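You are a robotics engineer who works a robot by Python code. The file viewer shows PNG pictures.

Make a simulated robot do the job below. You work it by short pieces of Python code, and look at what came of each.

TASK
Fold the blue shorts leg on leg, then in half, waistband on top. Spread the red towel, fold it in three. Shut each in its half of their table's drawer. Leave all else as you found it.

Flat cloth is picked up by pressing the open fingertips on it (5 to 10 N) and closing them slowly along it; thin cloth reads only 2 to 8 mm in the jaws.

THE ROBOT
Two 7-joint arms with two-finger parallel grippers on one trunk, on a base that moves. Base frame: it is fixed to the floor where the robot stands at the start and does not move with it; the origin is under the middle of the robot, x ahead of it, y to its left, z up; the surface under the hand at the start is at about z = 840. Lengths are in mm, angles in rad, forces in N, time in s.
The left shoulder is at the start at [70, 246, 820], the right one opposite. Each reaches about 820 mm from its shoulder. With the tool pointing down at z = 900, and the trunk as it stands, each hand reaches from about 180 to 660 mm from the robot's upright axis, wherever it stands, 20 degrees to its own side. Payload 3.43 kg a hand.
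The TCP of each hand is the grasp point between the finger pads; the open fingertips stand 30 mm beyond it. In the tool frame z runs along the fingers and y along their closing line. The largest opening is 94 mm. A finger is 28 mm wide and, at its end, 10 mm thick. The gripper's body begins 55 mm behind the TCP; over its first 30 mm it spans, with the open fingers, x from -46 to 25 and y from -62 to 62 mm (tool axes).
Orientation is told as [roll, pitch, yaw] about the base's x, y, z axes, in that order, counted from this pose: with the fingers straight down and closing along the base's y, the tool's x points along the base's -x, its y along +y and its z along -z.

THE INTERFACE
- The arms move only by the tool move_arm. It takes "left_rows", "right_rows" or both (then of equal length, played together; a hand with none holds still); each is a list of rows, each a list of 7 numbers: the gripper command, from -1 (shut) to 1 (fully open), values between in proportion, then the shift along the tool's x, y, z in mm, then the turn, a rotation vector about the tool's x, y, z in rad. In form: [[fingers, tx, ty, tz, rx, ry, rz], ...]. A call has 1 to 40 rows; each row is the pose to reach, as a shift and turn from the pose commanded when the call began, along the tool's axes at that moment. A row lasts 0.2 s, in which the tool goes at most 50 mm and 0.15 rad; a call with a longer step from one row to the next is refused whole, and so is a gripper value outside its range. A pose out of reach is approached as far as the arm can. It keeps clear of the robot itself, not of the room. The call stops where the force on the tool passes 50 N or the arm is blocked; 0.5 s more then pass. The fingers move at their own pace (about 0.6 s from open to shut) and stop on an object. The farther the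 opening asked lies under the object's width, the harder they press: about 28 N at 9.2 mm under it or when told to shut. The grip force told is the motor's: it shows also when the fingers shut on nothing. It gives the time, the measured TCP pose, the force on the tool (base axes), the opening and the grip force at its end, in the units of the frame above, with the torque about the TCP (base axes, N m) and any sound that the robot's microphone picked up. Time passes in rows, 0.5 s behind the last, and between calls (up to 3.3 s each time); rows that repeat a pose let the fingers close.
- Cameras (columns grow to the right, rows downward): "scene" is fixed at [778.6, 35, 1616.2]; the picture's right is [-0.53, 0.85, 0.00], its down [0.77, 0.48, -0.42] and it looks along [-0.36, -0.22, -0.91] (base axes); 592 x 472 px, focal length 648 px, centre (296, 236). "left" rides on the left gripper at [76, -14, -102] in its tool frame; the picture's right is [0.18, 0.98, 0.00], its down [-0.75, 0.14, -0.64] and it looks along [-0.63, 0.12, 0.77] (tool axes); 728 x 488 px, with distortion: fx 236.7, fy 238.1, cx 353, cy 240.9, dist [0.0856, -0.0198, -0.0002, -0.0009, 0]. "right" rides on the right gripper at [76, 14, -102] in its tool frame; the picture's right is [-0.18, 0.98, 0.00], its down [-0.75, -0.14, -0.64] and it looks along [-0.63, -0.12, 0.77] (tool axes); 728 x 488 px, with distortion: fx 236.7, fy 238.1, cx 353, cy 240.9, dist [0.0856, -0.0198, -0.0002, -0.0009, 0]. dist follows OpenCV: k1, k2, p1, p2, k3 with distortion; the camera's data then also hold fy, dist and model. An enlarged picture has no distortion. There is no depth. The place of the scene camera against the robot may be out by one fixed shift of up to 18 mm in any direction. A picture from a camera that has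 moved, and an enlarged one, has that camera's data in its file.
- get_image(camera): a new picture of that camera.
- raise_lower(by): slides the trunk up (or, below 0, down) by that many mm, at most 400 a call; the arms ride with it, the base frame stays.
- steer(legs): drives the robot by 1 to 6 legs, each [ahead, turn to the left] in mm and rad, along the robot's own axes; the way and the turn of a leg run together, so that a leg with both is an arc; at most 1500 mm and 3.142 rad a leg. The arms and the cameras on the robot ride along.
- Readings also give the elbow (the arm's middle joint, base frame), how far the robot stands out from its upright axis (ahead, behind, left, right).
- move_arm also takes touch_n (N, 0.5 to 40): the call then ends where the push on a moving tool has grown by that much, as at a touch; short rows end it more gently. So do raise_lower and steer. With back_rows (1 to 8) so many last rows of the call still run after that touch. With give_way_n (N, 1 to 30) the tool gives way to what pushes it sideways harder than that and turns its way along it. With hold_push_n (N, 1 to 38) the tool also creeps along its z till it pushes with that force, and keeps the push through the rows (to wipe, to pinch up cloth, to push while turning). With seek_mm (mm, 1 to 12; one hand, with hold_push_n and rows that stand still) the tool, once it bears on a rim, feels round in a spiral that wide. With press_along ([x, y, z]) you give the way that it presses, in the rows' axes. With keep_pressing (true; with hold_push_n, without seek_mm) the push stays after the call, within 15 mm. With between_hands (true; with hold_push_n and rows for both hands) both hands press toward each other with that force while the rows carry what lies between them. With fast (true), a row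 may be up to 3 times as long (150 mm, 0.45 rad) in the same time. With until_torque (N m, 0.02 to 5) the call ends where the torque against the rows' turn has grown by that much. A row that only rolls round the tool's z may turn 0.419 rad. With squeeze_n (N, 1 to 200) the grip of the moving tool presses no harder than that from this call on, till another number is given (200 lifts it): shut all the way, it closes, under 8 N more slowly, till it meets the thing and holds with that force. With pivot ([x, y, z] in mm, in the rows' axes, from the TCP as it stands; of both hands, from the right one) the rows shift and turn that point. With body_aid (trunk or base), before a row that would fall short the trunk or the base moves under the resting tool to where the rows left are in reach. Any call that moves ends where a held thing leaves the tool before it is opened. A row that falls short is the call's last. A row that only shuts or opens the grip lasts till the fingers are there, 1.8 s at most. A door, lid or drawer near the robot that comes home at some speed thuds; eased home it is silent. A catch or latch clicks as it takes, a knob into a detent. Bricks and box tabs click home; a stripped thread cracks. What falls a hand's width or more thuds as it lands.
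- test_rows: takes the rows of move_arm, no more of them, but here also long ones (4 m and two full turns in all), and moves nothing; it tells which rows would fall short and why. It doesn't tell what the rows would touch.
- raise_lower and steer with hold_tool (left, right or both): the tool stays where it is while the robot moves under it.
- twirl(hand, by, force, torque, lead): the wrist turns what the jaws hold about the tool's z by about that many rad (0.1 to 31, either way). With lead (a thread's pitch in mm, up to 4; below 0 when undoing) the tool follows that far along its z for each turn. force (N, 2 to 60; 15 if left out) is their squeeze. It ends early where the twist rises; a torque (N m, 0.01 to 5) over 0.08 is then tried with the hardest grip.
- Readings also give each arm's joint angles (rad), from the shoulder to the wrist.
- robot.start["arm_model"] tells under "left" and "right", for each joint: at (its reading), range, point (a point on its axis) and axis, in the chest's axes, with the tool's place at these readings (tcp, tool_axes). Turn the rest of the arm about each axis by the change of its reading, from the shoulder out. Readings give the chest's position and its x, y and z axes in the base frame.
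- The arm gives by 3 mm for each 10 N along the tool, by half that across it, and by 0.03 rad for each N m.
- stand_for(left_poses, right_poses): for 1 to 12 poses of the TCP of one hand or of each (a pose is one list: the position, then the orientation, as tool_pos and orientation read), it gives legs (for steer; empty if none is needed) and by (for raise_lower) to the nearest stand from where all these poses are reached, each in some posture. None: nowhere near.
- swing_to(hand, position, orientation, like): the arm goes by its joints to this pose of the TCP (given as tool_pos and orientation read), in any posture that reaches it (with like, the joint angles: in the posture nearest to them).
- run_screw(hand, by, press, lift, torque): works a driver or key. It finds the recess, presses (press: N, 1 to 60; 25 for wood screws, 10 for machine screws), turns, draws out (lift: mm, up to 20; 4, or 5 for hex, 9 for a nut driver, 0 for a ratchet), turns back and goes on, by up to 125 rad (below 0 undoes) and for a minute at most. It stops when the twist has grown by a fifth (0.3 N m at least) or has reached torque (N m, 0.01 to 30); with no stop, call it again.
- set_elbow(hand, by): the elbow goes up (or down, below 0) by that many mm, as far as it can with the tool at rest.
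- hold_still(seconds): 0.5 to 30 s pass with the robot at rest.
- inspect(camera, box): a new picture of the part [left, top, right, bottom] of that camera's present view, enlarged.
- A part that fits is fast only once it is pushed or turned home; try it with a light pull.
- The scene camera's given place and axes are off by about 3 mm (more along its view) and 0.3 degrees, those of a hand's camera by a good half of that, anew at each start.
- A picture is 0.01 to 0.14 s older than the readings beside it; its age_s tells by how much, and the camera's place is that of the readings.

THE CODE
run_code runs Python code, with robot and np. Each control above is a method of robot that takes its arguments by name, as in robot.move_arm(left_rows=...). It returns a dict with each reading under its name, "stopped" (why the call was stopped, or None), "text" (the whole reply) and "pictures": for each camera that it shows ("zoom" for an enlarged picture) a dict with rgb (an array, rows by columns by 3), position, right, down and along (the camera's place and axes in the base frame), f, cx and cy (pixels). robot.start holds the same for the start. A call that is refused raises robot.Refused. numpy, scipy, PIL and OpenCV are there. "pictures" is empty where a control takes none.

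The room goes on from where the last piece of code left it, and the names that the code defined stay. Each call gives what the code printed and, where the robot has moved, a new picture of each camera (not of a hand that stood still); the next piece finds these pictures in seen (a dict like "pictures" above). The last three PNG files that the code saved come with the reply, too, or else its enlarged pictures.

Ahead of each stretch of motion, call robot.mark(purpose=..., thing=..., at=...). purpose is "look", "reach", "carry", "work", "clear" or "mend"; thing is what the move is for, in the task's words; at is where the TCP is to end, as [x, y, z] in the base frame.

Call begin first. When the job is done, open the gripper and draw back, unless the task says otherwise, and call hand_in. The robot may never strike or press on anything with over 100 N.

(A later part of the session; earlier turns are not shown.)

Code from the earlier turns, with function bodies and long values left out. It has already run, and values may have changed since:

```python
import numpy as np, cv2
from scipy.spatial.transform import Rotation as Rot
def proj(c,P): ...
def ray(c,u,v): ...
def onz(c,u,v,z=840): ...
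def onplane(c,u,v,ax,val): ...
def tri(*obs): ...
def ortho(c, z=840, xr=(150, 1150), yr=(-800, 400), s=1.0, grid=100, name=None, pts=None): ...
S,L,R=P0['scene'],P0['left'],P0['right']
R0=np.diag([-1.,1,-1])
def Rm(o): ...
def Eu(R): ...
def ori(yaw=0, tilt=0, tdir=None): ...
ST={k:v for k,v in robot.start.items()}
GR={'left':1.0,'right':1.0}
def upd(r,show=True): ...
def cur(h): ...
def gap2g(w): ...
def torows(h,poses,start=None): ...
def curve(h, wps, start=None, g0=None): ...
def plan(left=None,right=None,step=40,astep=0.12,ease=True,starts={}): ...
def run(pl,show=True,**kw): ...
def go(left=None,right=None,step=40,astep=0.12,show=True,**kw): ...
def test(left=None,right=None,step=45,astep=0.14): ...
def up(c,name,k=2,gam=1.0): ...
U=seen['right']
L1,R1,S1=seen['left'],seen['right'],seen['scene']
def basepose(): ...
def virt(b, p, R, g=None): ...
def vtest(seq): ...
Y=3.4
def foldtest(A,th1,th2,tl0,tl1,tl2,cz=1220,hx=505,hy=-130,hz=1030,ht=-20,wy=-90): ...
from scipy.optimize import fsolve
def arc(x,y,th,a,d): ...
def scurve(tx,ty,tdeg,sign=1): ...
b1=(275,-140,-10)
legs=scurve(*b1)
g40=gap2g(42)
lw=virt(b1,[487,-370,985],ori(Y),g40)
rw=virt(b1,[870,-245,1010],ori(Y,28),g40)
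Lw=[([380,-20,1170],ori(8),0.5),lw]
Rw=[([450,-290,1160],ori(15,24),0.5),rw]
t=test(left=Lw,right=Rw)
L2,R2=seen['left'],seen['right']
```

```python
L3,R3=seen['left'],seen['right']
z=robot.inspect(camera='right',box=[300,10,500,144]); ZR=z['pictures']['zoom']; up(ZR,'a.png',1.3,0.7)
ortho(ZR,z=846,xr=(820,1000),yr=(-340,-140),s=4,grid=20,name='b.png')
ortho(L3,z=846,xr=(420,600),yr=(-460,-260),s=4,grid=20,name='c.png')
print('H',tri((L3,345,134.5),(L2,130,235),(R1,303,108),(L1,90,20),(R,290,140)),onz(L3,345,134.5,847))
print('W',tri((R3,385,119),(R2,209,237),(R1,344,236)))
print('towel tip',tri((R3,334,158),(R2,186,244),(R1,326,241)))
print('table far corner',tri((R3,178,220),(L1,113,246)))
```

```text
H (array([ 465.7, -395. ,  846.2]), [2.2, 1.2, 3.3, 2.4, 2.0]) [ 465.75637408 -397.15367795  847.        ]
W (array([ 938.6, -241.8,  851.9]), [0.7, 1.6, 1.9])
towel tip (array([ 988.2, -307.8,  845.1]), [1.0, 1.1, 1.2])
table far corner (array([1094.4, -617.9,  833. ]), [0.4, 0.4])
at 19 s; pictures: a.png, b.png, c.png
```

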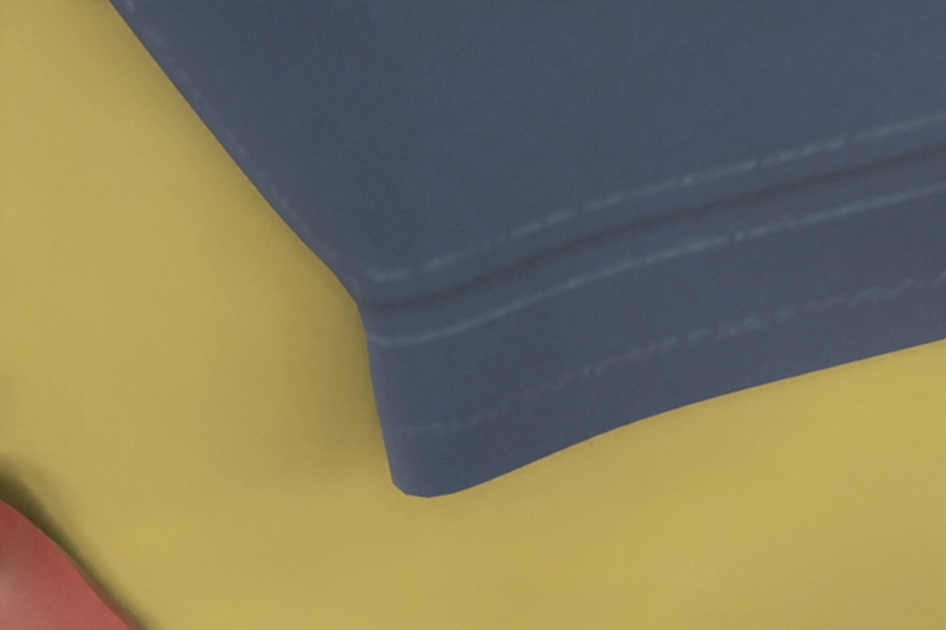

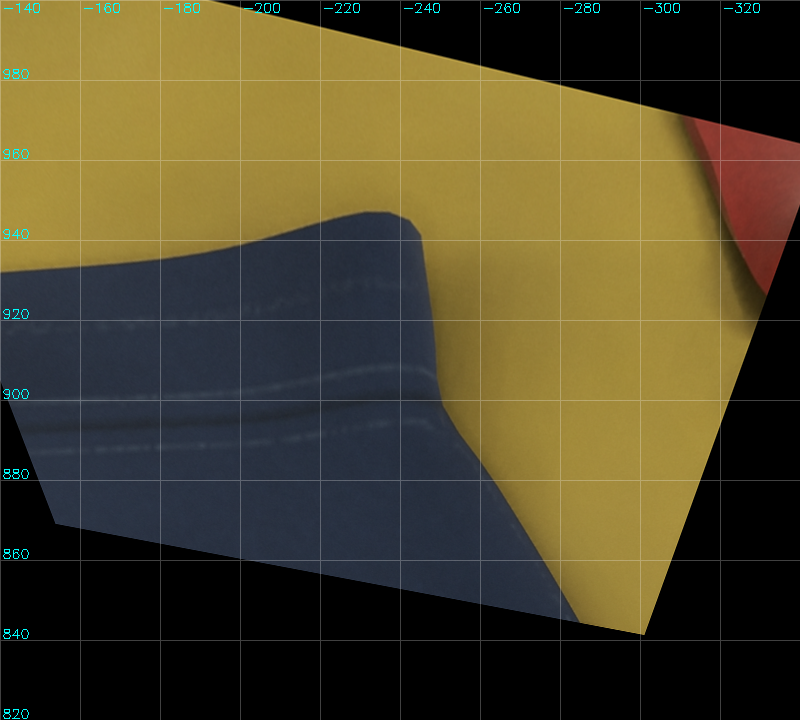

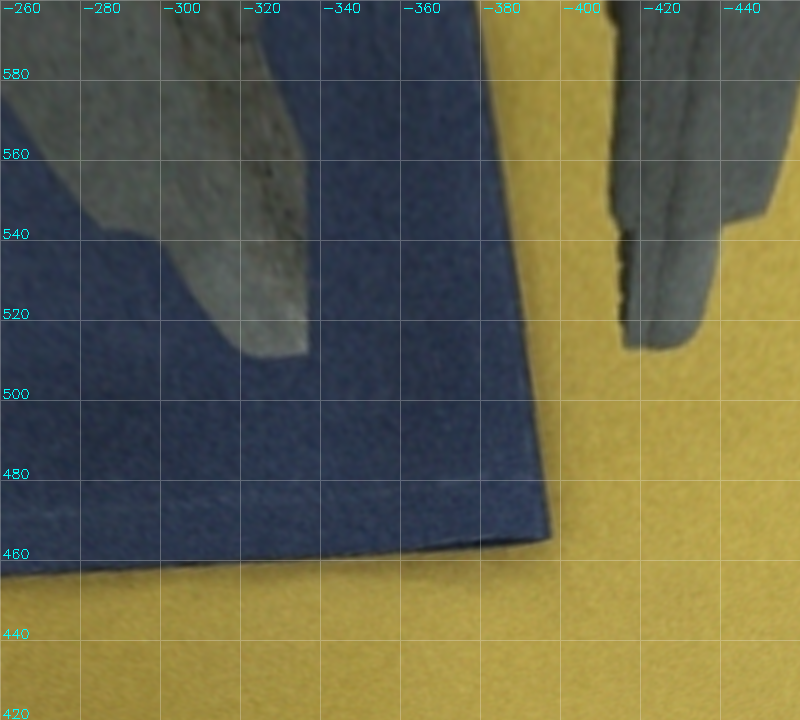

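```python
A=tuple(basepose()[:2]); th1=basepose()[2]
def foldtest(th2,tl0,tl1,tl2,hx=505,hy=-130,hz=1030,ht=-20,wy=-90):
    print('=====',th2,tl0,tl1,tl2,hx,hy,hz,ht)
    b=(*A,th1); c=(*A,th2)
    Hm=([hx,hy,hz],ori(Y,ht)); Wm=([910,wy,1000],ori(Y,tl1))
    seq=[(b,([490,-377,900],ori(Y)),([912,-231,910],ori(Y,tl0,Y))),(b,([490,-377,868],ori(Y)),([917,-231,870],ori(Y,tl0))),(b,([490,-358,868],ori(Y)),([916,-212,870],ori(Y,tl0))),
         (b,([492,-325,950],ori(Y,ht/3)),([914,-190,935],ori(Y,(tl0*2+tl1)/3))),(b,([500,-240,1010],ori(Y,ht*2/3)),([912,-150,980],ori(Y,(tl0+tl1*2)/3))),(b,Hm,Wm)]
    for t in np.linspace(th1,th2,4)[1:]: seq.append(((*A,t),Hm,Wm))
    seq+=[(c,([490,-10,1030],ori(Y,ht)),([906,-20,1000],ori(Y,tl1))),(c,([470,100,990],ori(Y,ht/2)),([902,45,965],ori(Y,(tl1+tl2)/2))),(c,([450,199,880],ori(Y)),([897,110,880],ori(Y,tl2)))]
    vtest(seq)
foldtest(25,10,22,15)
foldtest(25,15,22,15)
foldtest(25,18,25,18)
foldtest(25,22,27,22)
foldtest(25,18,25,18,hx=495,hy=-120,hz=1050)
```

```text
===== 25 10 22 15 505 -130 1030 -20
left hand would fall short: row 4 (row 4: the arm would meet the other arm; short by 75.0 mm and 0.087 rad; another posture of the arm reaches the last pose; with body_aid the robot looks for a place from which the rows are in reach)
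right hand would fall short: row 1, 2, 3, 4, 6 (row 1: the arm would meet the other arm; short by 13.0 mm and 0.035 rad; the last pose is in reach with the trunk moved by -150.0 mm; with body_aid the robot looks for a place from which the rows are in reach)
===== 25 15 22 15 505 -130 1030 -20
left hand would fall short: row 4, 5, 6 (row 4: the arm would meet the other arm; short by 82.0 mm and 0.105 rad; another posture of the arm reaches the last pose; with body_aid the robot looks for a place from which the rows are in reach)
right hand would fall short: row 2, 3, 6 (row 2: joint 2 at its end (1 is at the shoulder); short by 3.0 mm and 0.0 rad; the last pose is in reach with the trunk moved by -150.0 mm; with body_aid the robot looks for a place from which the rows are in reach)
===== 25 18 25 18 505 -130 1030 -20
left hand would fall short: row 4, 5, 6 (row 4: the arm would meet the other arm; short by 62.0 mm and 0.07 rad; another posture of the arm reaches the last pose; with body_aid the robot looks for a place from which the rows are in reach)
right hand would fall short: row 6 (row 6: the arm would meet the other arm; short by 63.0 mm and 0.052 rad; the last pose is in reach with the trunk moved by -150.0 mm; with body_aid the robot looks for a place from which the rows are in reach)
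===== 25 22 27 22 505 -130 1030 -20
left hand would fall short: row 4 (row 4: the arm would meet the other arm; short by 19.0 mm and 0.017 rad; another posture of the arm reaches the last pose; with body_aid the robot looks for a place from which the rows are in reach)
right hand would fall short: row 6 (row 6: joint 2 at its end (1 is at the shoulder); short by 21.0 mm and 0.017 rad; the last pose is in reach with the trunk moved by -150.0 mm; with body_aid the robot looks for a place from which the rows are in reach)
===== 25 18 25 18 495 -120 1050 -20
left hand would fall short: row 4, 5, 6 (row 4: the arm would meet the other arm; short by 62.0 mm and 0.07 rad; another posture of the arm reaches the last pose; with body_aid the robot looks for a place from which the rows are in reach)
right hand would fall short: row 6 (row 6: the arm would meet the other arm; short by 63.0 mm and 0.052 rad; the last pose is in reach with the trunk moved by -150.0 mm; with body_aid the robot looks for a place from which the rows are in reach)
at 19 s; pictures: scene
```

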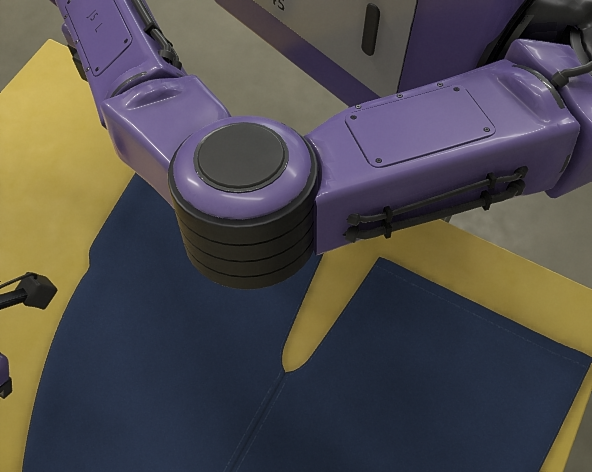

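```python
def foldtest(th2,tl0,tl1,tl2,hx=505,hy=-130,hz=1020,ht=-20,wy=-130,wz=990):
    print('=====',th2,tl0,tl1,tl2,hx,hy,hz,ht,wy,wz)
    b=(*A,th1); c=(*A,th2)
    Hm=([hx,hy,hz],ori(Y,ht)); Wm=([910,wy,wz],ori(Y,tl1))
    seq=[(b,([490,-377,900],ori(Y)),([912,-231,910],ori(Y,tl0,Y))),(b,([490,-377,868],ori(Y)),([917,-231,870],ori(Y,tl0))),(b,([490,-358,868],ori(Y)),([916,-212,870],ori(Y,tl0))),
         (b,([491,-300,925],ori(Y,0)),([915,-195,920],ori(Y,(tl0*2+tl1)/3))),(b,([497,-220,975],ori(Y,ht/2)),([912,-165,960],ori(Y,(tl0+tl1*2)/3))),(b,Hm,Wm)]
    for t in np.linspace(th1,th2,4)[1:]: seq.append(((*A,t),Hm,Wm))
    seq+=[(c,([490,-10,1030],ori(Y,ht)),([906,-40,1000],ori(Y,tl1))),(c,([470,100,990],ori(Y,ht/2)),([902,40,965],ori(Y,(tl1+tl2)/2))),(c,([450,199,880],ori(Y)),([897,110,880],ori(Y,tl2)))]
    vtest(seq)
foldtest(25,18,25,18)
foldtest(25,20,28,18)
foldtest(25,20,28,18,ht=-12)
foldtest(25,20,28,18,ht=-12,hy=-110,wy=-115)
foldtest(22,20,28,22,ht=-15,hy=-120,wy=-120,hz=1035,hx=500)
```

```text
===== 25 18 25 18 505 -130 1020 -20 -130 990
every row is in reach
===== 25 20 28 18 505 -130 1020 -20 -130 990
every row is in reach
===== 25 20 28 18 505 -130 1020 -12 -130 990
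every row is in reach
===== 25 20 28 18 505 -110 1020 -12 -115 990
left hand would fall short: row 6 (row 6: joint 4 at its end (1 is at the shoulder); short by 22.0 mm and 0.017 rad; another posture of the arm reaches the last pose; with body_aid the robot looks for a place from which the rows are in reach)
===== 22 20 28 22 500 -120 1035 -15 -120 990
left hand would fall short: row 6, 12 (row 6: joint 4 at its end (1 is at the shoulder); short by 8.0 mm and 0.0 rad; another posture of the arm reaches the last pose; with body_aid the robot looks for a place from which the rows are in reach)
at 19 s; pictures: scene
```

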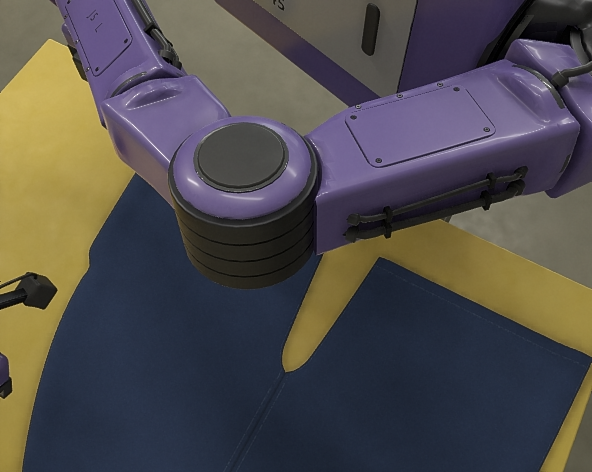

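```python
robot.mark(purpose='reach',thing="blue shorts",at=[490,-377,884])
r=go(left=[([488,-378,915],ori(Y),g40),([490,-377,884],ori(Y),g40)],right=[([905,-236,935],ori(Y,20),g40),([917,-231,890],ori(Y,18),g40)],step=35)
```

```text
t=21.0 stopped=None
 left: p=[489.3, -377.4, 884.0] o=[0.005, 0.0, 0.059] F=[-0.3, 0.5, 0.3] gap=42.0 gf=0.1 elb=[627.0, -92.0, 1182.0]
 right: p=[915.9, -230.9, 890.3] o=[0.002, -0.309, 0.059] F=[0.2, 0.1, -0.9] gap=42.0 gf=0.1 elb=[570.0, -376.0, 1170.0]
 base=[270.4, -148.1, -0.222] chest=[270.3, -148.6, 1219.8]
 left joints allow a turn about the tool's z of: [5.585, -0.349] | right joints allow a turn about the tool's z of: [2.094, -0.524]
at 21 s; pictures: scene, right, left
```

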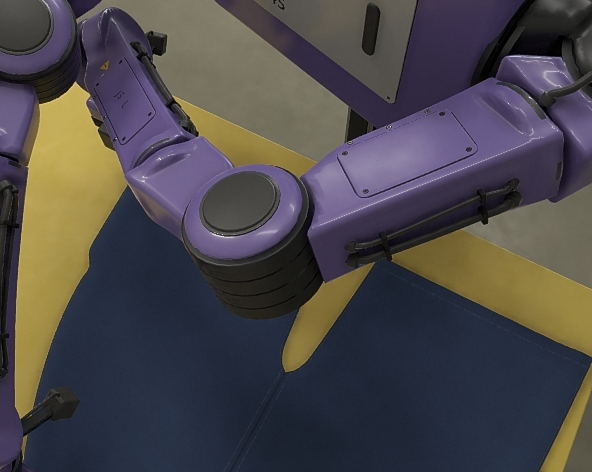

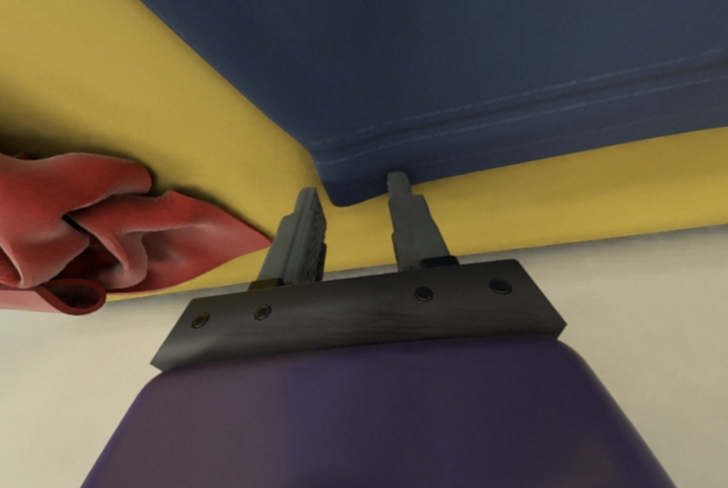

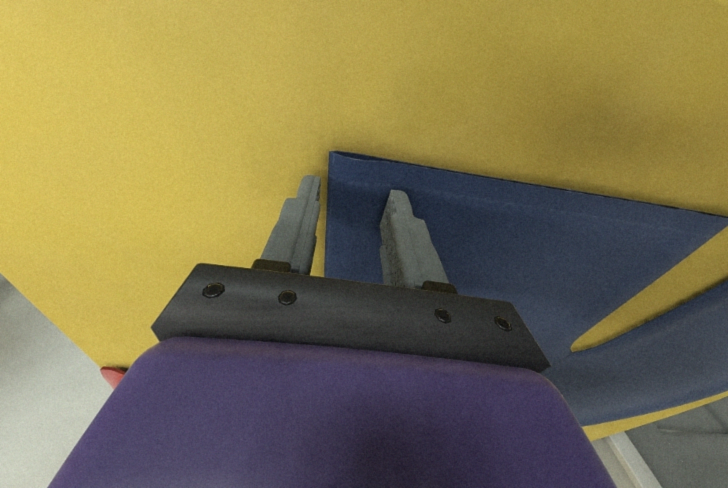

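```python
def pinchrows(h,w0,shift=0.0,npre=7,dw=5.0,npost=2):
    # shift: total move along the tool's y while closing
    n=int(np.floor(w0/dw)); rows=[[gap2g(w0),0,0,0,0,0,0] for i in range(npre)]
    for i in range(1,n+1):
        f=i/n; rows.append([gap2g(w0*(1-f)),0,shift*f,0,0,0,0])
    rows+=[[-1,0,shift,0,0,0,0] for i in range(npost)]
    return rows
def pinch(h,w0,shift=0.0,F=7,npre=7,dw=5.0,**kw):
    p,R=cur(h); d=R.T@np.array([0,0,-1.])
    if d[2]<0.995: kw['press_along']=[float(x) for x in d]
    r=upd(robot.move_arm(**{h+'_rows':pinchrows(h,w0,shift,npre,dw)},hold_push_n=F,**kw)); GR[h]=-1.0
    return r
robot.mark(purpose='reach',thing="blue shorts",at=[489,-360,870])
r=pinch('left',42,17)
```

```text
t=24.7 stopped=None
 left: p=[487.8, -361.5, 872.7] o=[0.0, 0.002, 0.059] F=[0.4, -2.0, 6.7] gap=7.8 gf=6.6 elb=[633.0, -83.0, 1183.0]
 right: p=[916.0, -231.1, 890.8] o=[0.002, -0.311, 0.059] F=[0.1, -0.5, -1.0] gap=42.0 gf=0.0 elb=[570.0, -376.0, 1171.0]
 base=[270.4, -148.1, -0.222] chest=[270.0, -148.6, 1219.9]
 left joints allow a turn about the tool's z of: [5.585, -0.349]
at 25 s; pictures: scene, left
```

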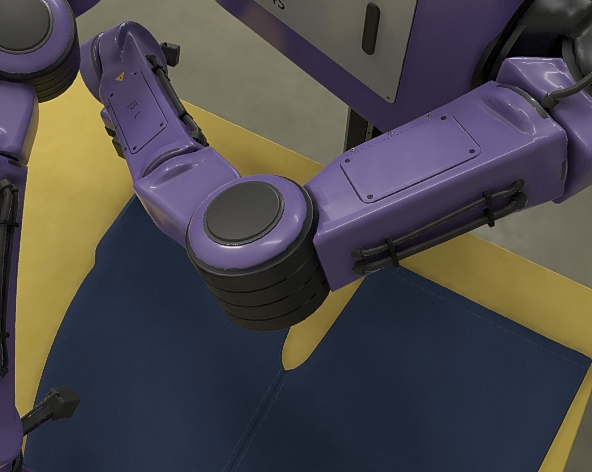

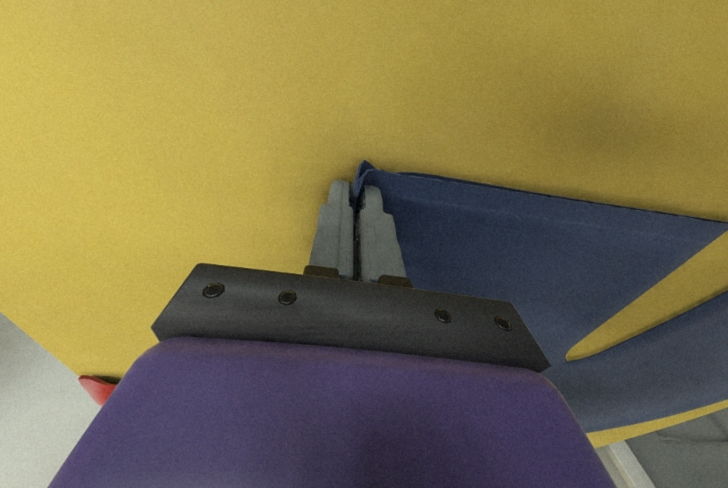

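```python
robot.mark(purpose='reach',thing="blue shorts",at=[915,-214,875])
r=pinch('right',42,17,npre=8)
z=robot.inspect(camera='left',box=[300,140,420,220]); up(z['pictures']['zoom'],'a.png',1,0.7)
z=robot.inspect(camera='right',box=[290,130,430,224]); up(z['pictures']['zoom'],'b.png',1,0.7)
```

```text
t=28.0 stopped=stopped in row 14 (left hand): the arm was blocked (arm near the other arm); the commanded pose is now the measured one
 left: p=[487.3, -360.3, 873.1] o=[0.002, -0.002, 0.059] F=[-0.5, 0.4, 2.0] gap=2.7 gf=28.4 elb=[633.0, -83.0, 1183.0]
 right: p=[916.1, -222.3, 876.5] o=[0.0, -0.314, 0.061] F=[-2.3, -0.2, 2.3] gap=11.0 gf=2.5 elb=[566.0, -355.0, 1161.0]
 base=[270.4, -148.1, -0.222] chest=[269.8, -148.8, 1217.9]
 right joints allow a turn about the tool's z of: [2.269, -0.175] | the right forearm leant on something, up to 20 N | stops so far: 1 | stopped in row 14 (left hand): the arm was blocked (arm near the other arm); the commanded pose is now the measured one
at 28 s; pictures: scene, right, left, a.png, b.png
```

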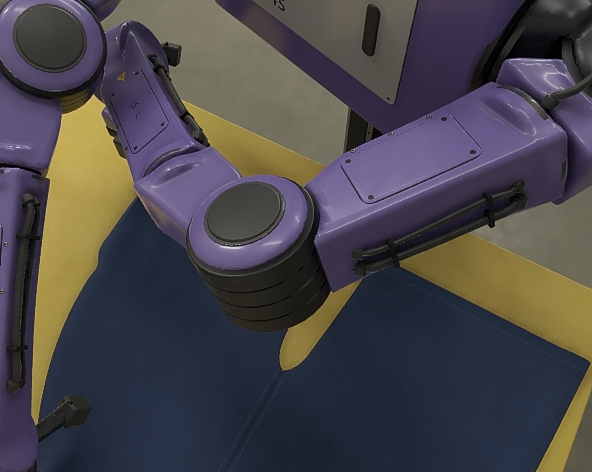

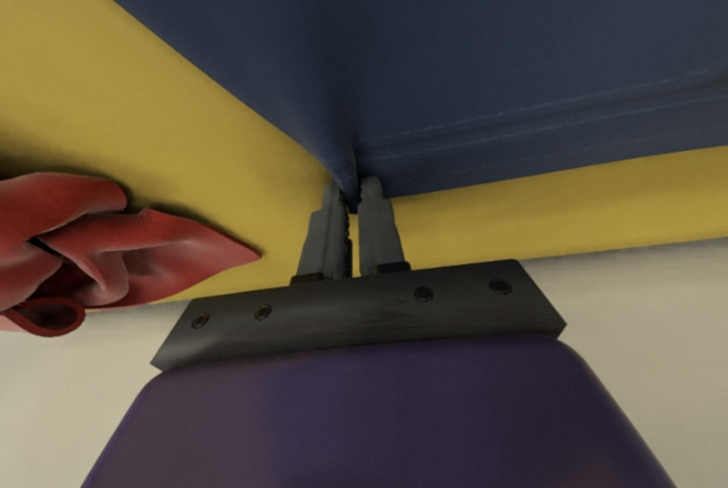

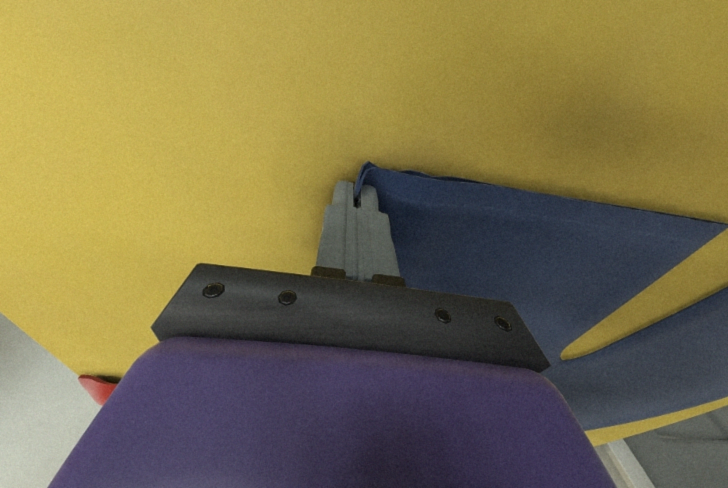

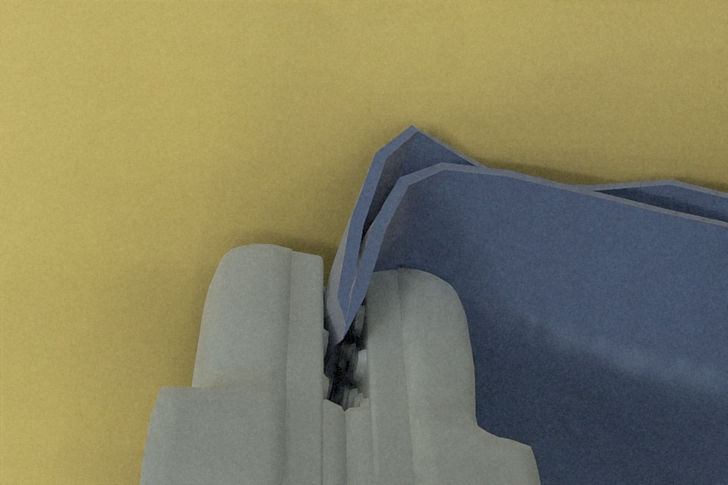

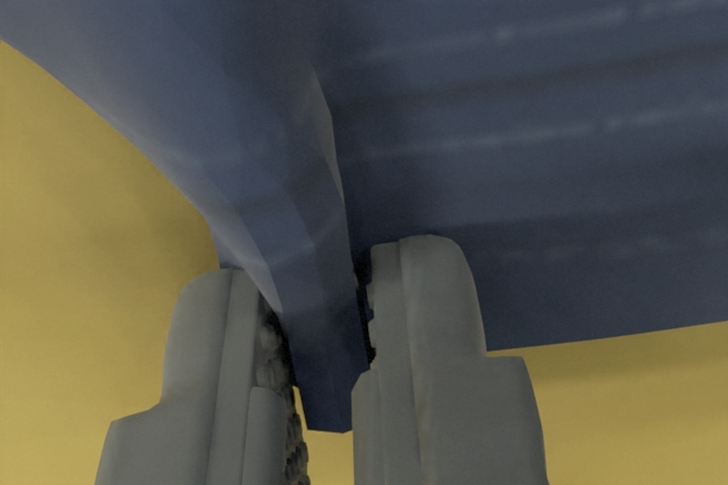

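```python
robot.mark(purpose='reach',thing="blue shorts",at=[916,-222,876])
r=upd(robot.move_arm(right_rows=[[-1,0,0,0,0,0,0]]))
GR['right']=-1.0
print(ST['left_joint angles'],ST['right_joint angles'])
Lw=[([486,-315,900],ori(Y,0),-1),([492,-235,960],ori(Y,-6),-1),([505,-130,1020],ori(Y,-18),-1)]
Rw=[([916,-222,890],ori(Y,20),-1),([914,-190,945],ori(Y,24),-1),([910,-130,990],ori(Y,27),-1)]
t=test(left=Lw,right=Rw,step=22)
```

```text
t=28.8 stopped=None
 left: p=[487.5, -360.8, 872.9] o=[0.002, 0.0, 0.059] F=[-0.6, 0.6, 2.6] gap=2.7 gf=27.8 elb=[633.0, -83.0, 1183.0]
 right: p=[916.1, -222.8, 876.6] o=[-0.002, -0.314, 0.061] F=[-1.1, -0.9, 1.9] gap=8.7 gf=18.7 elb=[566.0, -356.0, 1162.0]
 base=[270.4, -148.1, -0.222] chest=[269.9, -148.5, 1218.1]
 right joints allow a turn about the tool's z of: [2.269, -0.175] | stops so far: 1
[1.482, -0.269, 1.183, 1.62, -1.267, -1.44, 2.618] [1.419, -0.295, 1.011, 0.463, -1.033, -1.098, 0.822]
14 rows: every row is in reach
at 29 s; pictures: scene
```

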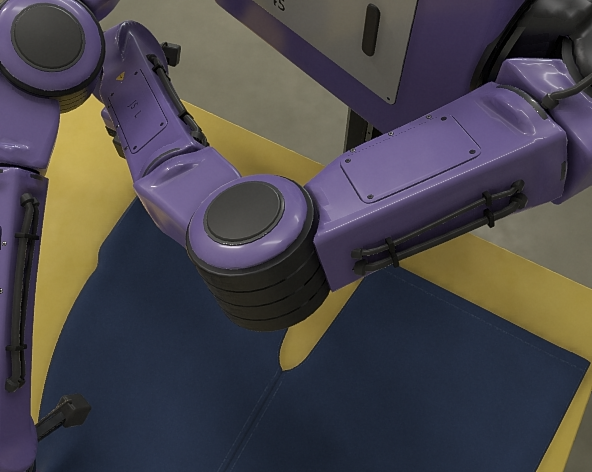

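```python
robot.mark(purpose='work',thing="blue shorts",at=[505,-130,1020])
r=go(left=Lw,right=Rw,step=22)
```

```text
t=32.1 stopped=None
 left: p=[505.5, -130.1, 1019.4] o=[-0.002, 0.316, 0.056] F=[-0.2, 0.0, -0.9] gap=2.7 gf=27.8 elb=[657.0, 192.0, 1253.0]
 right: p=[910.4, -131.1, 988.5] o=[0.007, -0.469, 0.052] F=[-1.3, -1.7, -1.4] gap=8.6 gf=18.9 elb=[567.0, -337.0, 1239.0]
 base=[270.4, -148.1, -0.222] chest=[270.4, -148.7, 1217.9]
 left joints allow a turn about the tool's z of: [6.283, -2.269] | right joints allow a turn about the tool's z of: [1.222, -4.189] | stops so far: 1
at 32 s; pictures: scene, right, left
```

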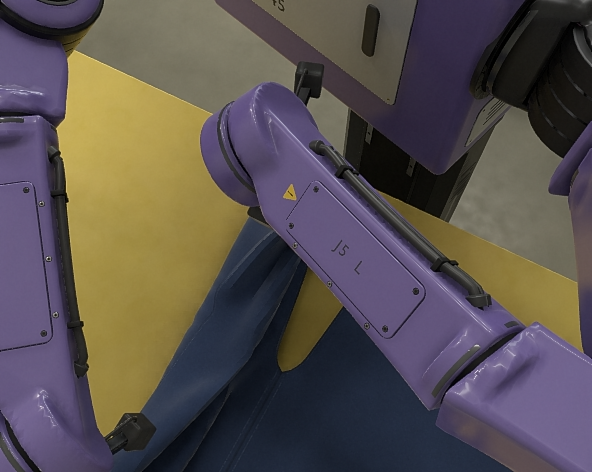

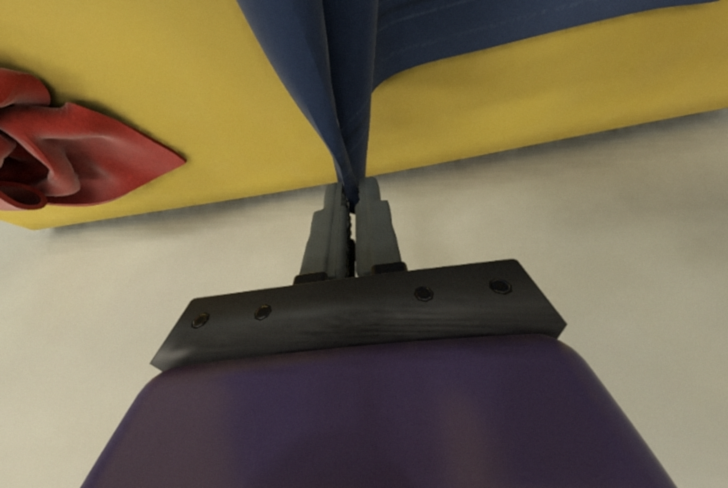

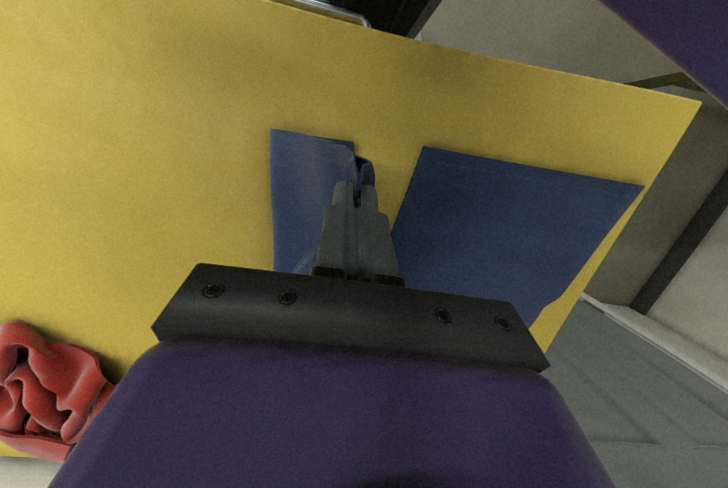

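```python
L4,R4=seen['left'],seen['right']
print('HL',onz(L4,644,186,847).round(),'inner',onz(L4,423,146,845).round(),'WL',onz(R4,717,2,852).round())
A=tuple(basepose()[:2]); th1=basepose()[2]
Hm=cur('left');Wm=cur('right')
for th2 in (25,28):
    c=(*A,th2)
    seq=[((*A,t),Hm,Wm) for t in np.linspace(th1,th2,7)[1:]]
    seq+=[(c,([488,-20,1050],ori(Y,-18)),([908,-50,1015],ori(Y,25))),(c,([466,110,1000],ori(Y,-10)),([904,45,975],ori(Y,22))),(c,([452,200,885],ori(Y)),([900,115,885],ori(Y,18)))]
    t=vtest(seq)
```

```text
HL [434. 229. 847.] inner [447. -50. 845.] WL [920. 131. 852.]
every row is in reach
every row is in reach
at 33 s; pictures: scene
```

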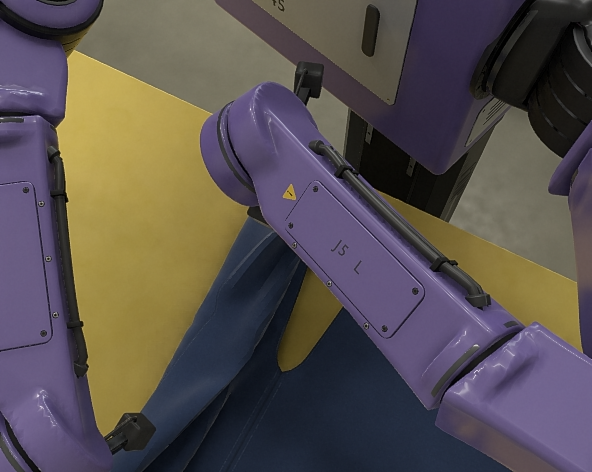

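```python
def torobot(c,b):
    Rz=Rot.from_euler('z',-b[2],degrees=True).as_matrix(); d=dict(c)
    d['position']=Rz@(c['position']+np.array([6,6,-6])-[b[0],b[1],b[3]])
    for k in('right','down','along'): d[k]=Rz@c[k]
    return d
Sa=torobot(S,(0,0,0,820)); Sb=torobot(seen['scene'],basepose())
print('slot top',tri((Sa,543,136),(Sb,374,10)),'slot bottom',tri((Sa,534,152),(Sb,370,50)))
p,_=tri((Sa,534,152),(Sb,370,50))
print('corners',onplane(Sa,418,27,0,p[0]).round(),onplane(Sa,397,123,0,p[0]).round(),onplane(Sb,437,172,0,p[0]).round())
c=seen['left']['position']
for th in(20,25,28):
    print(th,Rot.from_euler('z',-th,degrees=True).apply(c-[A[0],A[1],1218]).round())
```

```text
slot top (array([133. ,  65.8, -13.9]), [0.6, 0.6]) slot bottom (array([130.9,  67. , -61.5]), [0.6, 0.6])
corners [ 131. -161.   80.] [ 131. -157. -153.] [ 131.  167. -156.]
20 [184. -65. -78.]
25 [178. -80. -78.]
28 [173. -90. -78.]
at 33 s; pictures: none, as the robot has not moved
```

```python
H2=([488,-25,1052],ori(Y,-18)); W2=([908,-52,1015],ori(Y,26))
seq=[((*A,t),Hm,Wm) for t in np.linspace(th1,8,4)[1:]]+[((*A,t),H2,W2) for t in (8,14,20,26)]
t=vtest(seq)
if 'every row' in t['text']:
    robot.mark(purpose='work',thing="blue shorts",at=[488,-25,1052])
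    r=upd(robot.steer(legs=[[0,float(np.radians(8-th1))]],hold_tool='both'))
    if not r['stopped']:
        Lw=[(H2[0],H2[1],-1)];Rw=[(W2[0],W2[1],-1)]
        t=test(left=Lw,right=Rw,step=22)
        if 'every row' in t['text']: r=go(left=Lw,right=Rw,step=25)
```

```text
every row is in reach
t=37.4 stopped=None
 left: p=[505.4, -128.9, 1019.5] o=[0.002, 0.311, 0.059] F=[-0.1, 0.1, -0.5] gap=2.7 gf=27.5 elb=[576.0, 206.0, 1251.0]
 right: p=[910.0, -129.3, 989.1] o=[0.005, -0.469, 0.058] F=[-0.2, -0.3, -1.1] gap=8.6 gf=19.5 elb=[647.0, -371.0, 1320.0]
 base=[269.5, -148.6, 0.142] chest=[270.3, -148.4, 1218.5]
 stops so far: 1
7 rows: every row is in reach
t=39.2 stopped=None
 left: p=[487.5, -25.5, 1052.2] o=[0.002, 0.311, 0.059] F=[-0.2, -1.2, -0.9] gap=2.7 gf=28.1 elb=[506.0, 309.0, 1270.0]
 right: p=[907.9, -52.5, 1014.9] o=[0.0, -0.457, 0.058] F=[0.1, -1.3, -0.8] gap=8.6 gf=18.5 elb=[641.0, -310.0, 1309.0]
 base=[269.5, -148.6, 0.142] chest=[270.5, -148.8, 1218.6]
 left joints allow a turn about the tool's z of: [5.934, -2.094] | right joints allow a turn about the tool's z of: [1.745, -4.538] | stops so far: 1
at 39 s; pictures: scene, right, left
```

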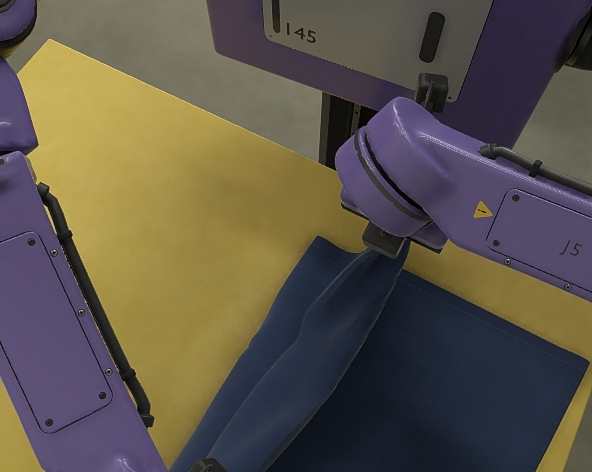

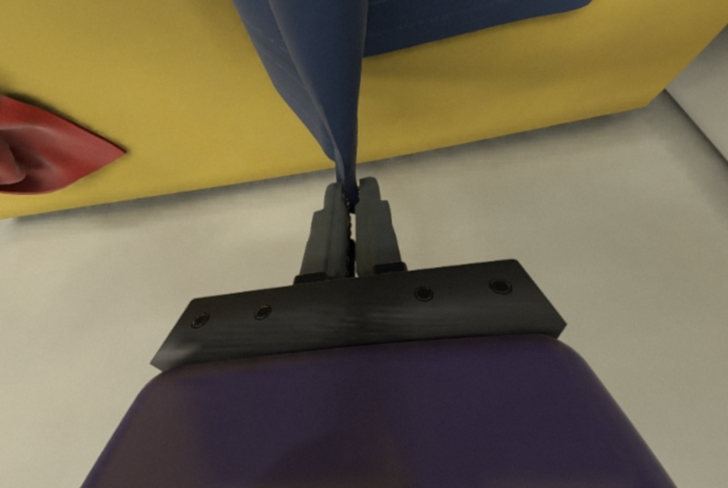

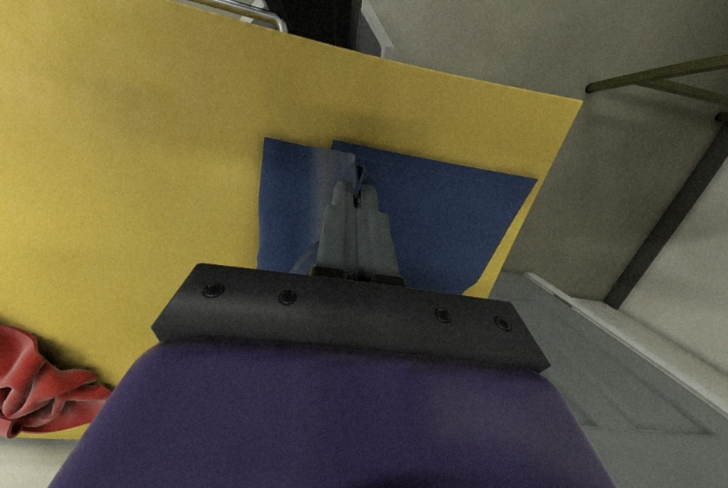

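```python
L5,R5=seen['left'],seen['right']
print('HL',onz(L5,537,179,847).round(),tri((L5,537,179),(L4,644,186)),'WL',onz(R5,590,2,852).round())
r=upd(robot.steer(legs=[[0,float(np.radians(26-basepose()[2]))]],hold_tool='both'))
robot.mark(purpose='work',thing="blue shorts",at=[460,185,915])
Lw=[([470,95,1010],ori(Y,-10),-1),([460,185,915],ori(Y,-2),-1)]
Rw=[([903,40,982],ori(Y,22),-1),([898,98,915],ori(Y,18),-1)]
t=test(left=Lw,right=Rw,step=22)
if not r['stopped'] and 'every row' in t['text']: r=go(left=Lw,right=Rw,step=24)
```

```text
HL [434. 230. 847.] (array([433.6, 233.2, 843.6]), [0.0, 0.0]) WL [916. 136. 852.]
t=43.6 stopped=None
 left: p=[487.5, -24.3, 1051.8] o=[0.003, 0.312, 0.066] F=[0.4, -1.3, -0.1] gap=2.7 gf=27.7 elb=[437.0, 295.0, 1268.0]
 right: p=[907.8, -49.5, 1014.4] o=[0.005, -0.457, 0.065] F=[0.9, 0.0, -1.3] gap=8.6 gf=18.4 elb=[695.0, -313.0, 1358.0]
 base=[268.9, -148.9, 0.461] chest=[270.5, -148.7, 1217.3]
 stops so far: 1
13 rows: every row is in reach
t=46.6 stopped=None
 left: p=[458.8, 185.5, 914.7] o=[0.0, 0.035, 0.061] F=[0.9, -1.6, 0.8] gap=2.7 gf=28.2 elb=[215.0, 393.0, 1189.0]
 right: p=[897.6, 98.1, 914.9] o=[0.0, -0.319, 0.054] F=[0.9, -0.6, -1.1] gap=8.6 gf=18.7 elb=[680.0, -172.0, 1225.0]
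 base=[268.9, -148.9, 0.461] chest=[270.3, -148.5, 1214.9]
 left joints allow a turn about the tool's z of: [4.363, -1.571] | right joints allow a turn about the tool's z of: [1.571, -4.538] | stops so far: 1
at 47 s; pictures: scene, right, left
```

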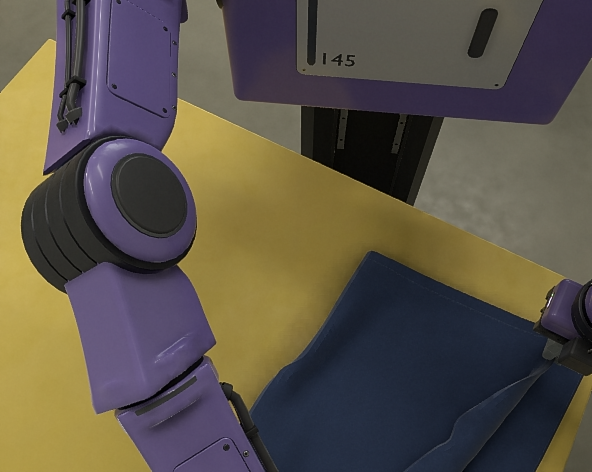

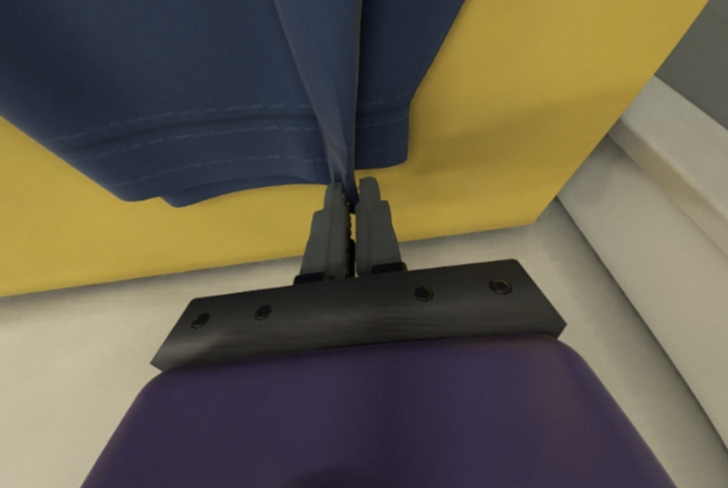

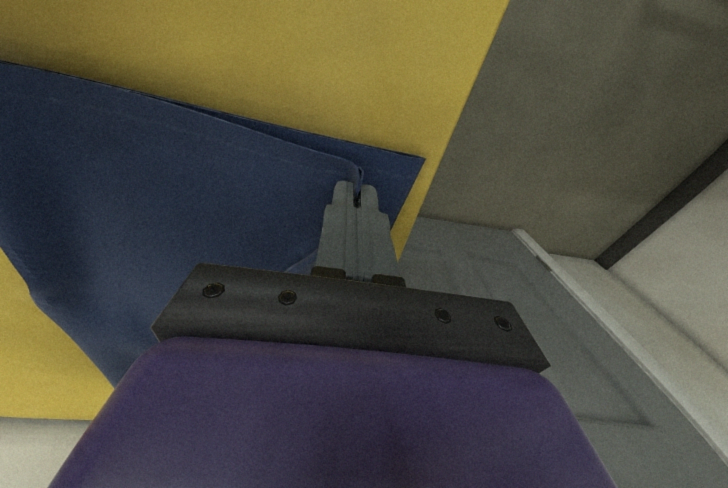

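```python
L6,R6,S6=seen['left'],seen['right'],seen['scene']
print('HL',onz(L6,426,158,845).round(),'WL',onz(R6,407,162,852).round(), 'fold at waist',onz(R6,122,200,855).round(),onz(R6,175,207,850).round())
ortho(R6,z=850,xr=(760,1000),yr=(-150,220),s=2.7,grid=20,name='a.png')
ortho(L6,z=846,xr=(400,700),yr=(-120,270),s=2.5,grid=20,name='b.png')
ortho(S6,z=853,xr=(380,800),yr=(-200,280),s=2,grid=50,name='c.png')
```

```text
HL [432. 234. 845.] WL [914. 140. 852.] fold at waist [914. -72. 855.] [932. -48. 850.]
at 47 s; pictures: a.png, b.png, c.png
```

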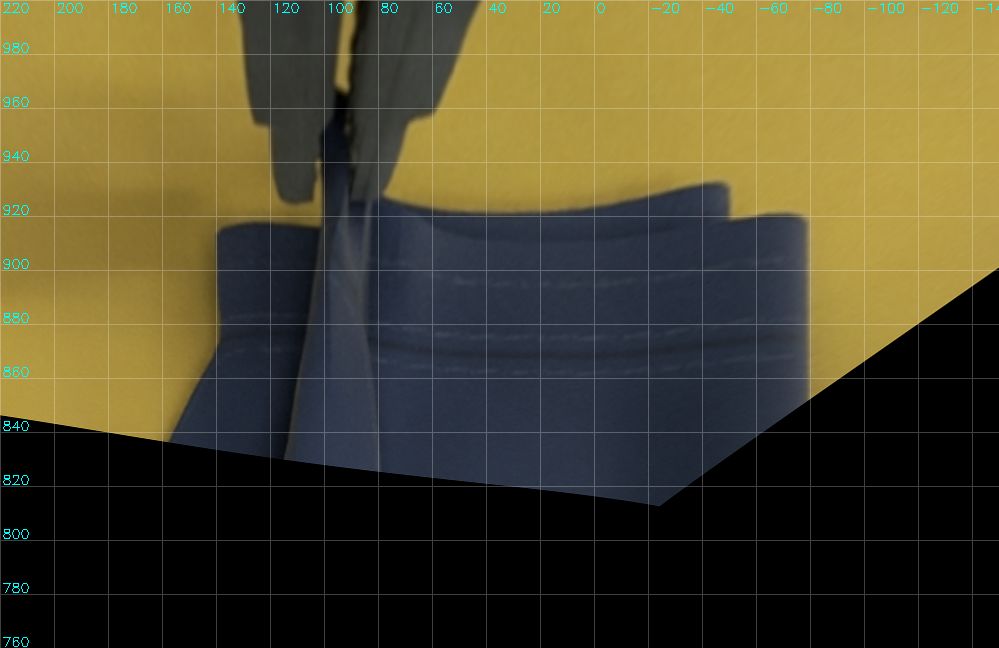

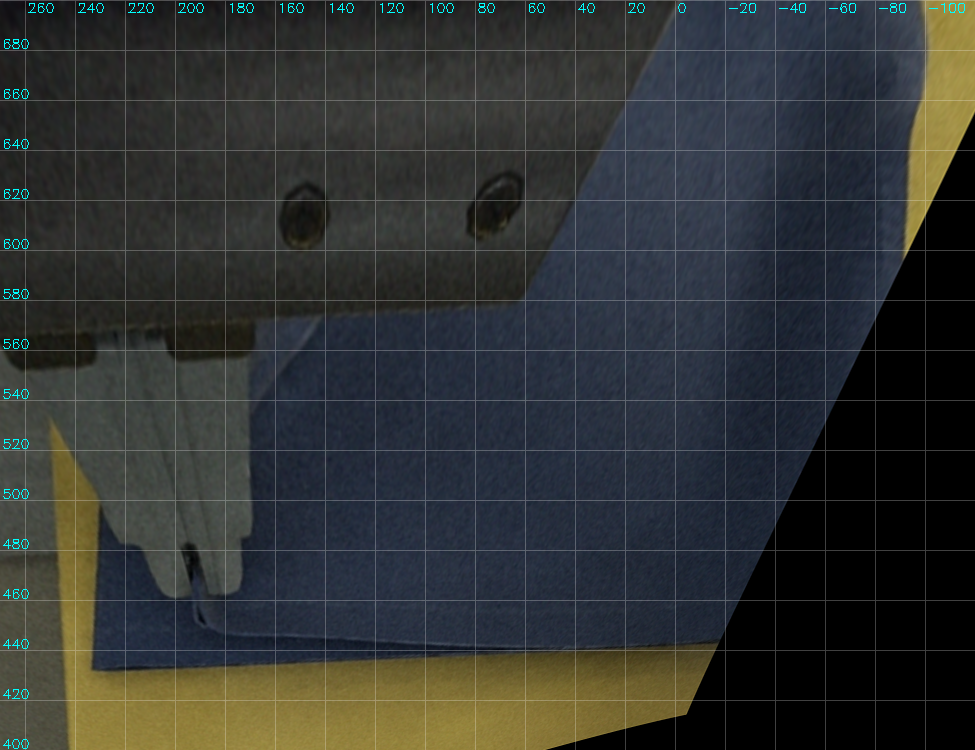

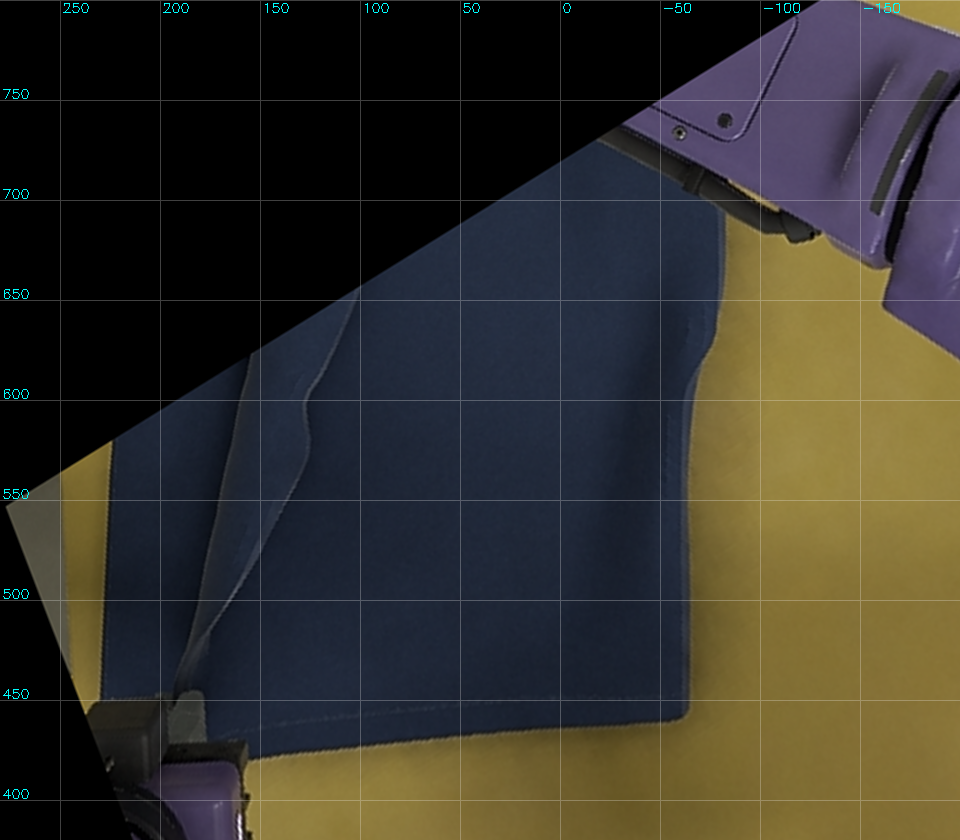

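```python
def ori2(yaw,fwd,side):
    # lean 'fwd' toward the hand's heading and 'side' toward its left (deg)
    return Rot.from_euler('z',yaw,degrees=True).as_matrix()@Rot.from_euler('x',side,degrees=True).as_matrix()@Rot.from_euler('y',-fwd,degrees=True).as_matrix()@R0
def tcp_for_tip(tip,R): return np.array(tip,float)-30*R[:,2]
RL=ori2(Y,0,-35); print(RL[:,2])
for fw,sd in((18,-10),(22,-15),(28,-20),(35,-25),(40,-30)):
    RR=ori2(Y,fw,sd); print(fw,sd,RR[:,2].round(2))
    t=test(left=[(tcp_for_tip([458,211,862],RL),RL,-1)],right=[(tcp_for_tip([908,112,866],RR),RR,-1)],step=15)
```

```text
[ 0.03401674 -0.57256684 -0.81915204]
18 -10 [ 0.32 -0.15 -0.94]
6 rows: right hand would fall short: row 5, 6 (row 5: the arm is stretched; short by 7.0 mm and 0.035 rad; the last pose is in reach with the trunk moved by -100.0 mm; with body_aid the robot looks for a place from which the rows are in reach)
22 -15 [ 0.39 -0.22 -0.9 ]
6 rows: right hand would fall short: row 4, 5, 6 (row 4: the arm is stretched; short by 3.0 mm and 0.035 rad; the last pose is in reach with the trunk moved by -150.0 mm; with body_aid the robot looks for a place from which the rows are in reach)
28 -20 [ 0.49 -0.27 -0.83]
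6 rows: right hand would fall short: row 4, 5, 6 (row 4: joint 2 at its end (1 is at the shoulder); short by 3.0 mm and 0.035 rad; the last pose is in reach with the trunk moved by -100.0 mm; with body_aid the robot looks for a place from which the rows are in reach)
35 -25 [ 0.59 -0.31 -0.74]
6 rows: right hand would fall short: row 5, 6 (row 5: joint 2 at its end (1 is at the shoulder); short by 10.0 mm and 0.122 rad; the last pose is in reach with the trunk moved by -100.0 mm; with body_aid the robot looks for a place from which the rows are in reach)
40 -30 [ 0.66 -0.34 -0.66]
6 rows: right hand would fall short: row 4, 5, 6 (row 4: joint 2 at its end (1 is at the shoulder); short by 4.0 mm and 0.052 rad; the last pose is in reach with the trunk moved by -100.0 mm; with body_aid the robot looks for a place from which the rows are in reach)
at 47 s; pictures: scene
```

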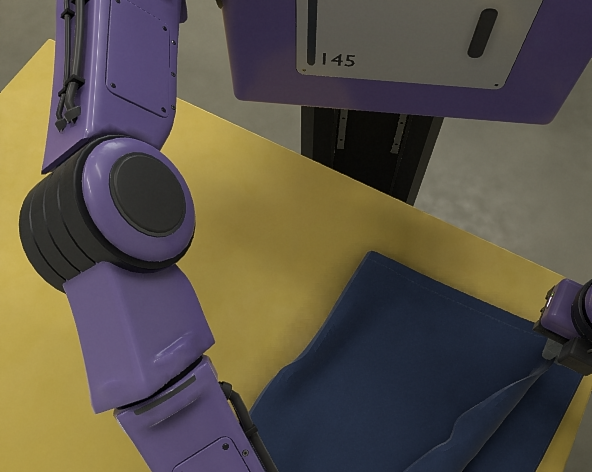

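```python
Sa=torobot(S1,(0,0,0,1220)); Sb=torobot(S6,basepose())
print('rails',tri((Sa,508,70),(Sb,341,148)),tri((Sa,556,92),(Sb,394,153)))
b=basepose(); nb=(b[0]+70*np.cos(np.radians(b[2])),b[1]+70*np.sin(np.radians(b[2])),b[2]); print(nb)
for fw,sd in((18,-15),(20,-20),(24,-25),(28,-30)):
    RR=ori2(Y,fw,sd); print(fw,sd)
    vtest([(nb,cur('left'),cur('right')),(nb,(tcp_for_tip([458,211,862],RL),RL),(tcp_for_tip([908,112,866],RR),RR))])
```

```text
rails (array([ -56.6,  -39.4, -529.4]), [1.4, 1.4]) (array([ -57.1,   50.8, -531. ]), [2.4, 2.4])
(np.float64(333.1046782941884), np.float64(-117.58766614499154), np.float64(26.206316637058105))
18 -15
left hand would fall short: row 1, 2 (row 1: joint 4 at its end (1 is at the shoulder); short by 41.0 mm and 0.0 rad; another posture of the arm reaches the last pose; with body_aid the robot looks for a place from which the rows are in reach)
20 -20
left hand would fall short: row 1, 2 (row 1: joint 4 at its end (1 is at the shoulder); short by 41.0 mm and 0.0 rad; another posture of the arm reaches the last pose; with body_aid the robot looks for a place from which the rows are in reach)
24 -25
left hand would fall short: row 1, 2 (row 1: joint 4 at its end (1 is at the shoulder); short by 41.0 mm and 0.0 rad; another posture of the arm reaches the last pose; with body_aid the robot looks for a place from which the rows are in reach)
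28 -30
left hand would fall short: row 1, 2 (row 1: joint 4 at its end (1 is at the shoulder); short by 41.0 mm and 0.0 rad; another posture of the arm reaches the last pose; with body_aid the robot looks for a place from which the rows are in reach)
at 47 s; pictures: scene
```

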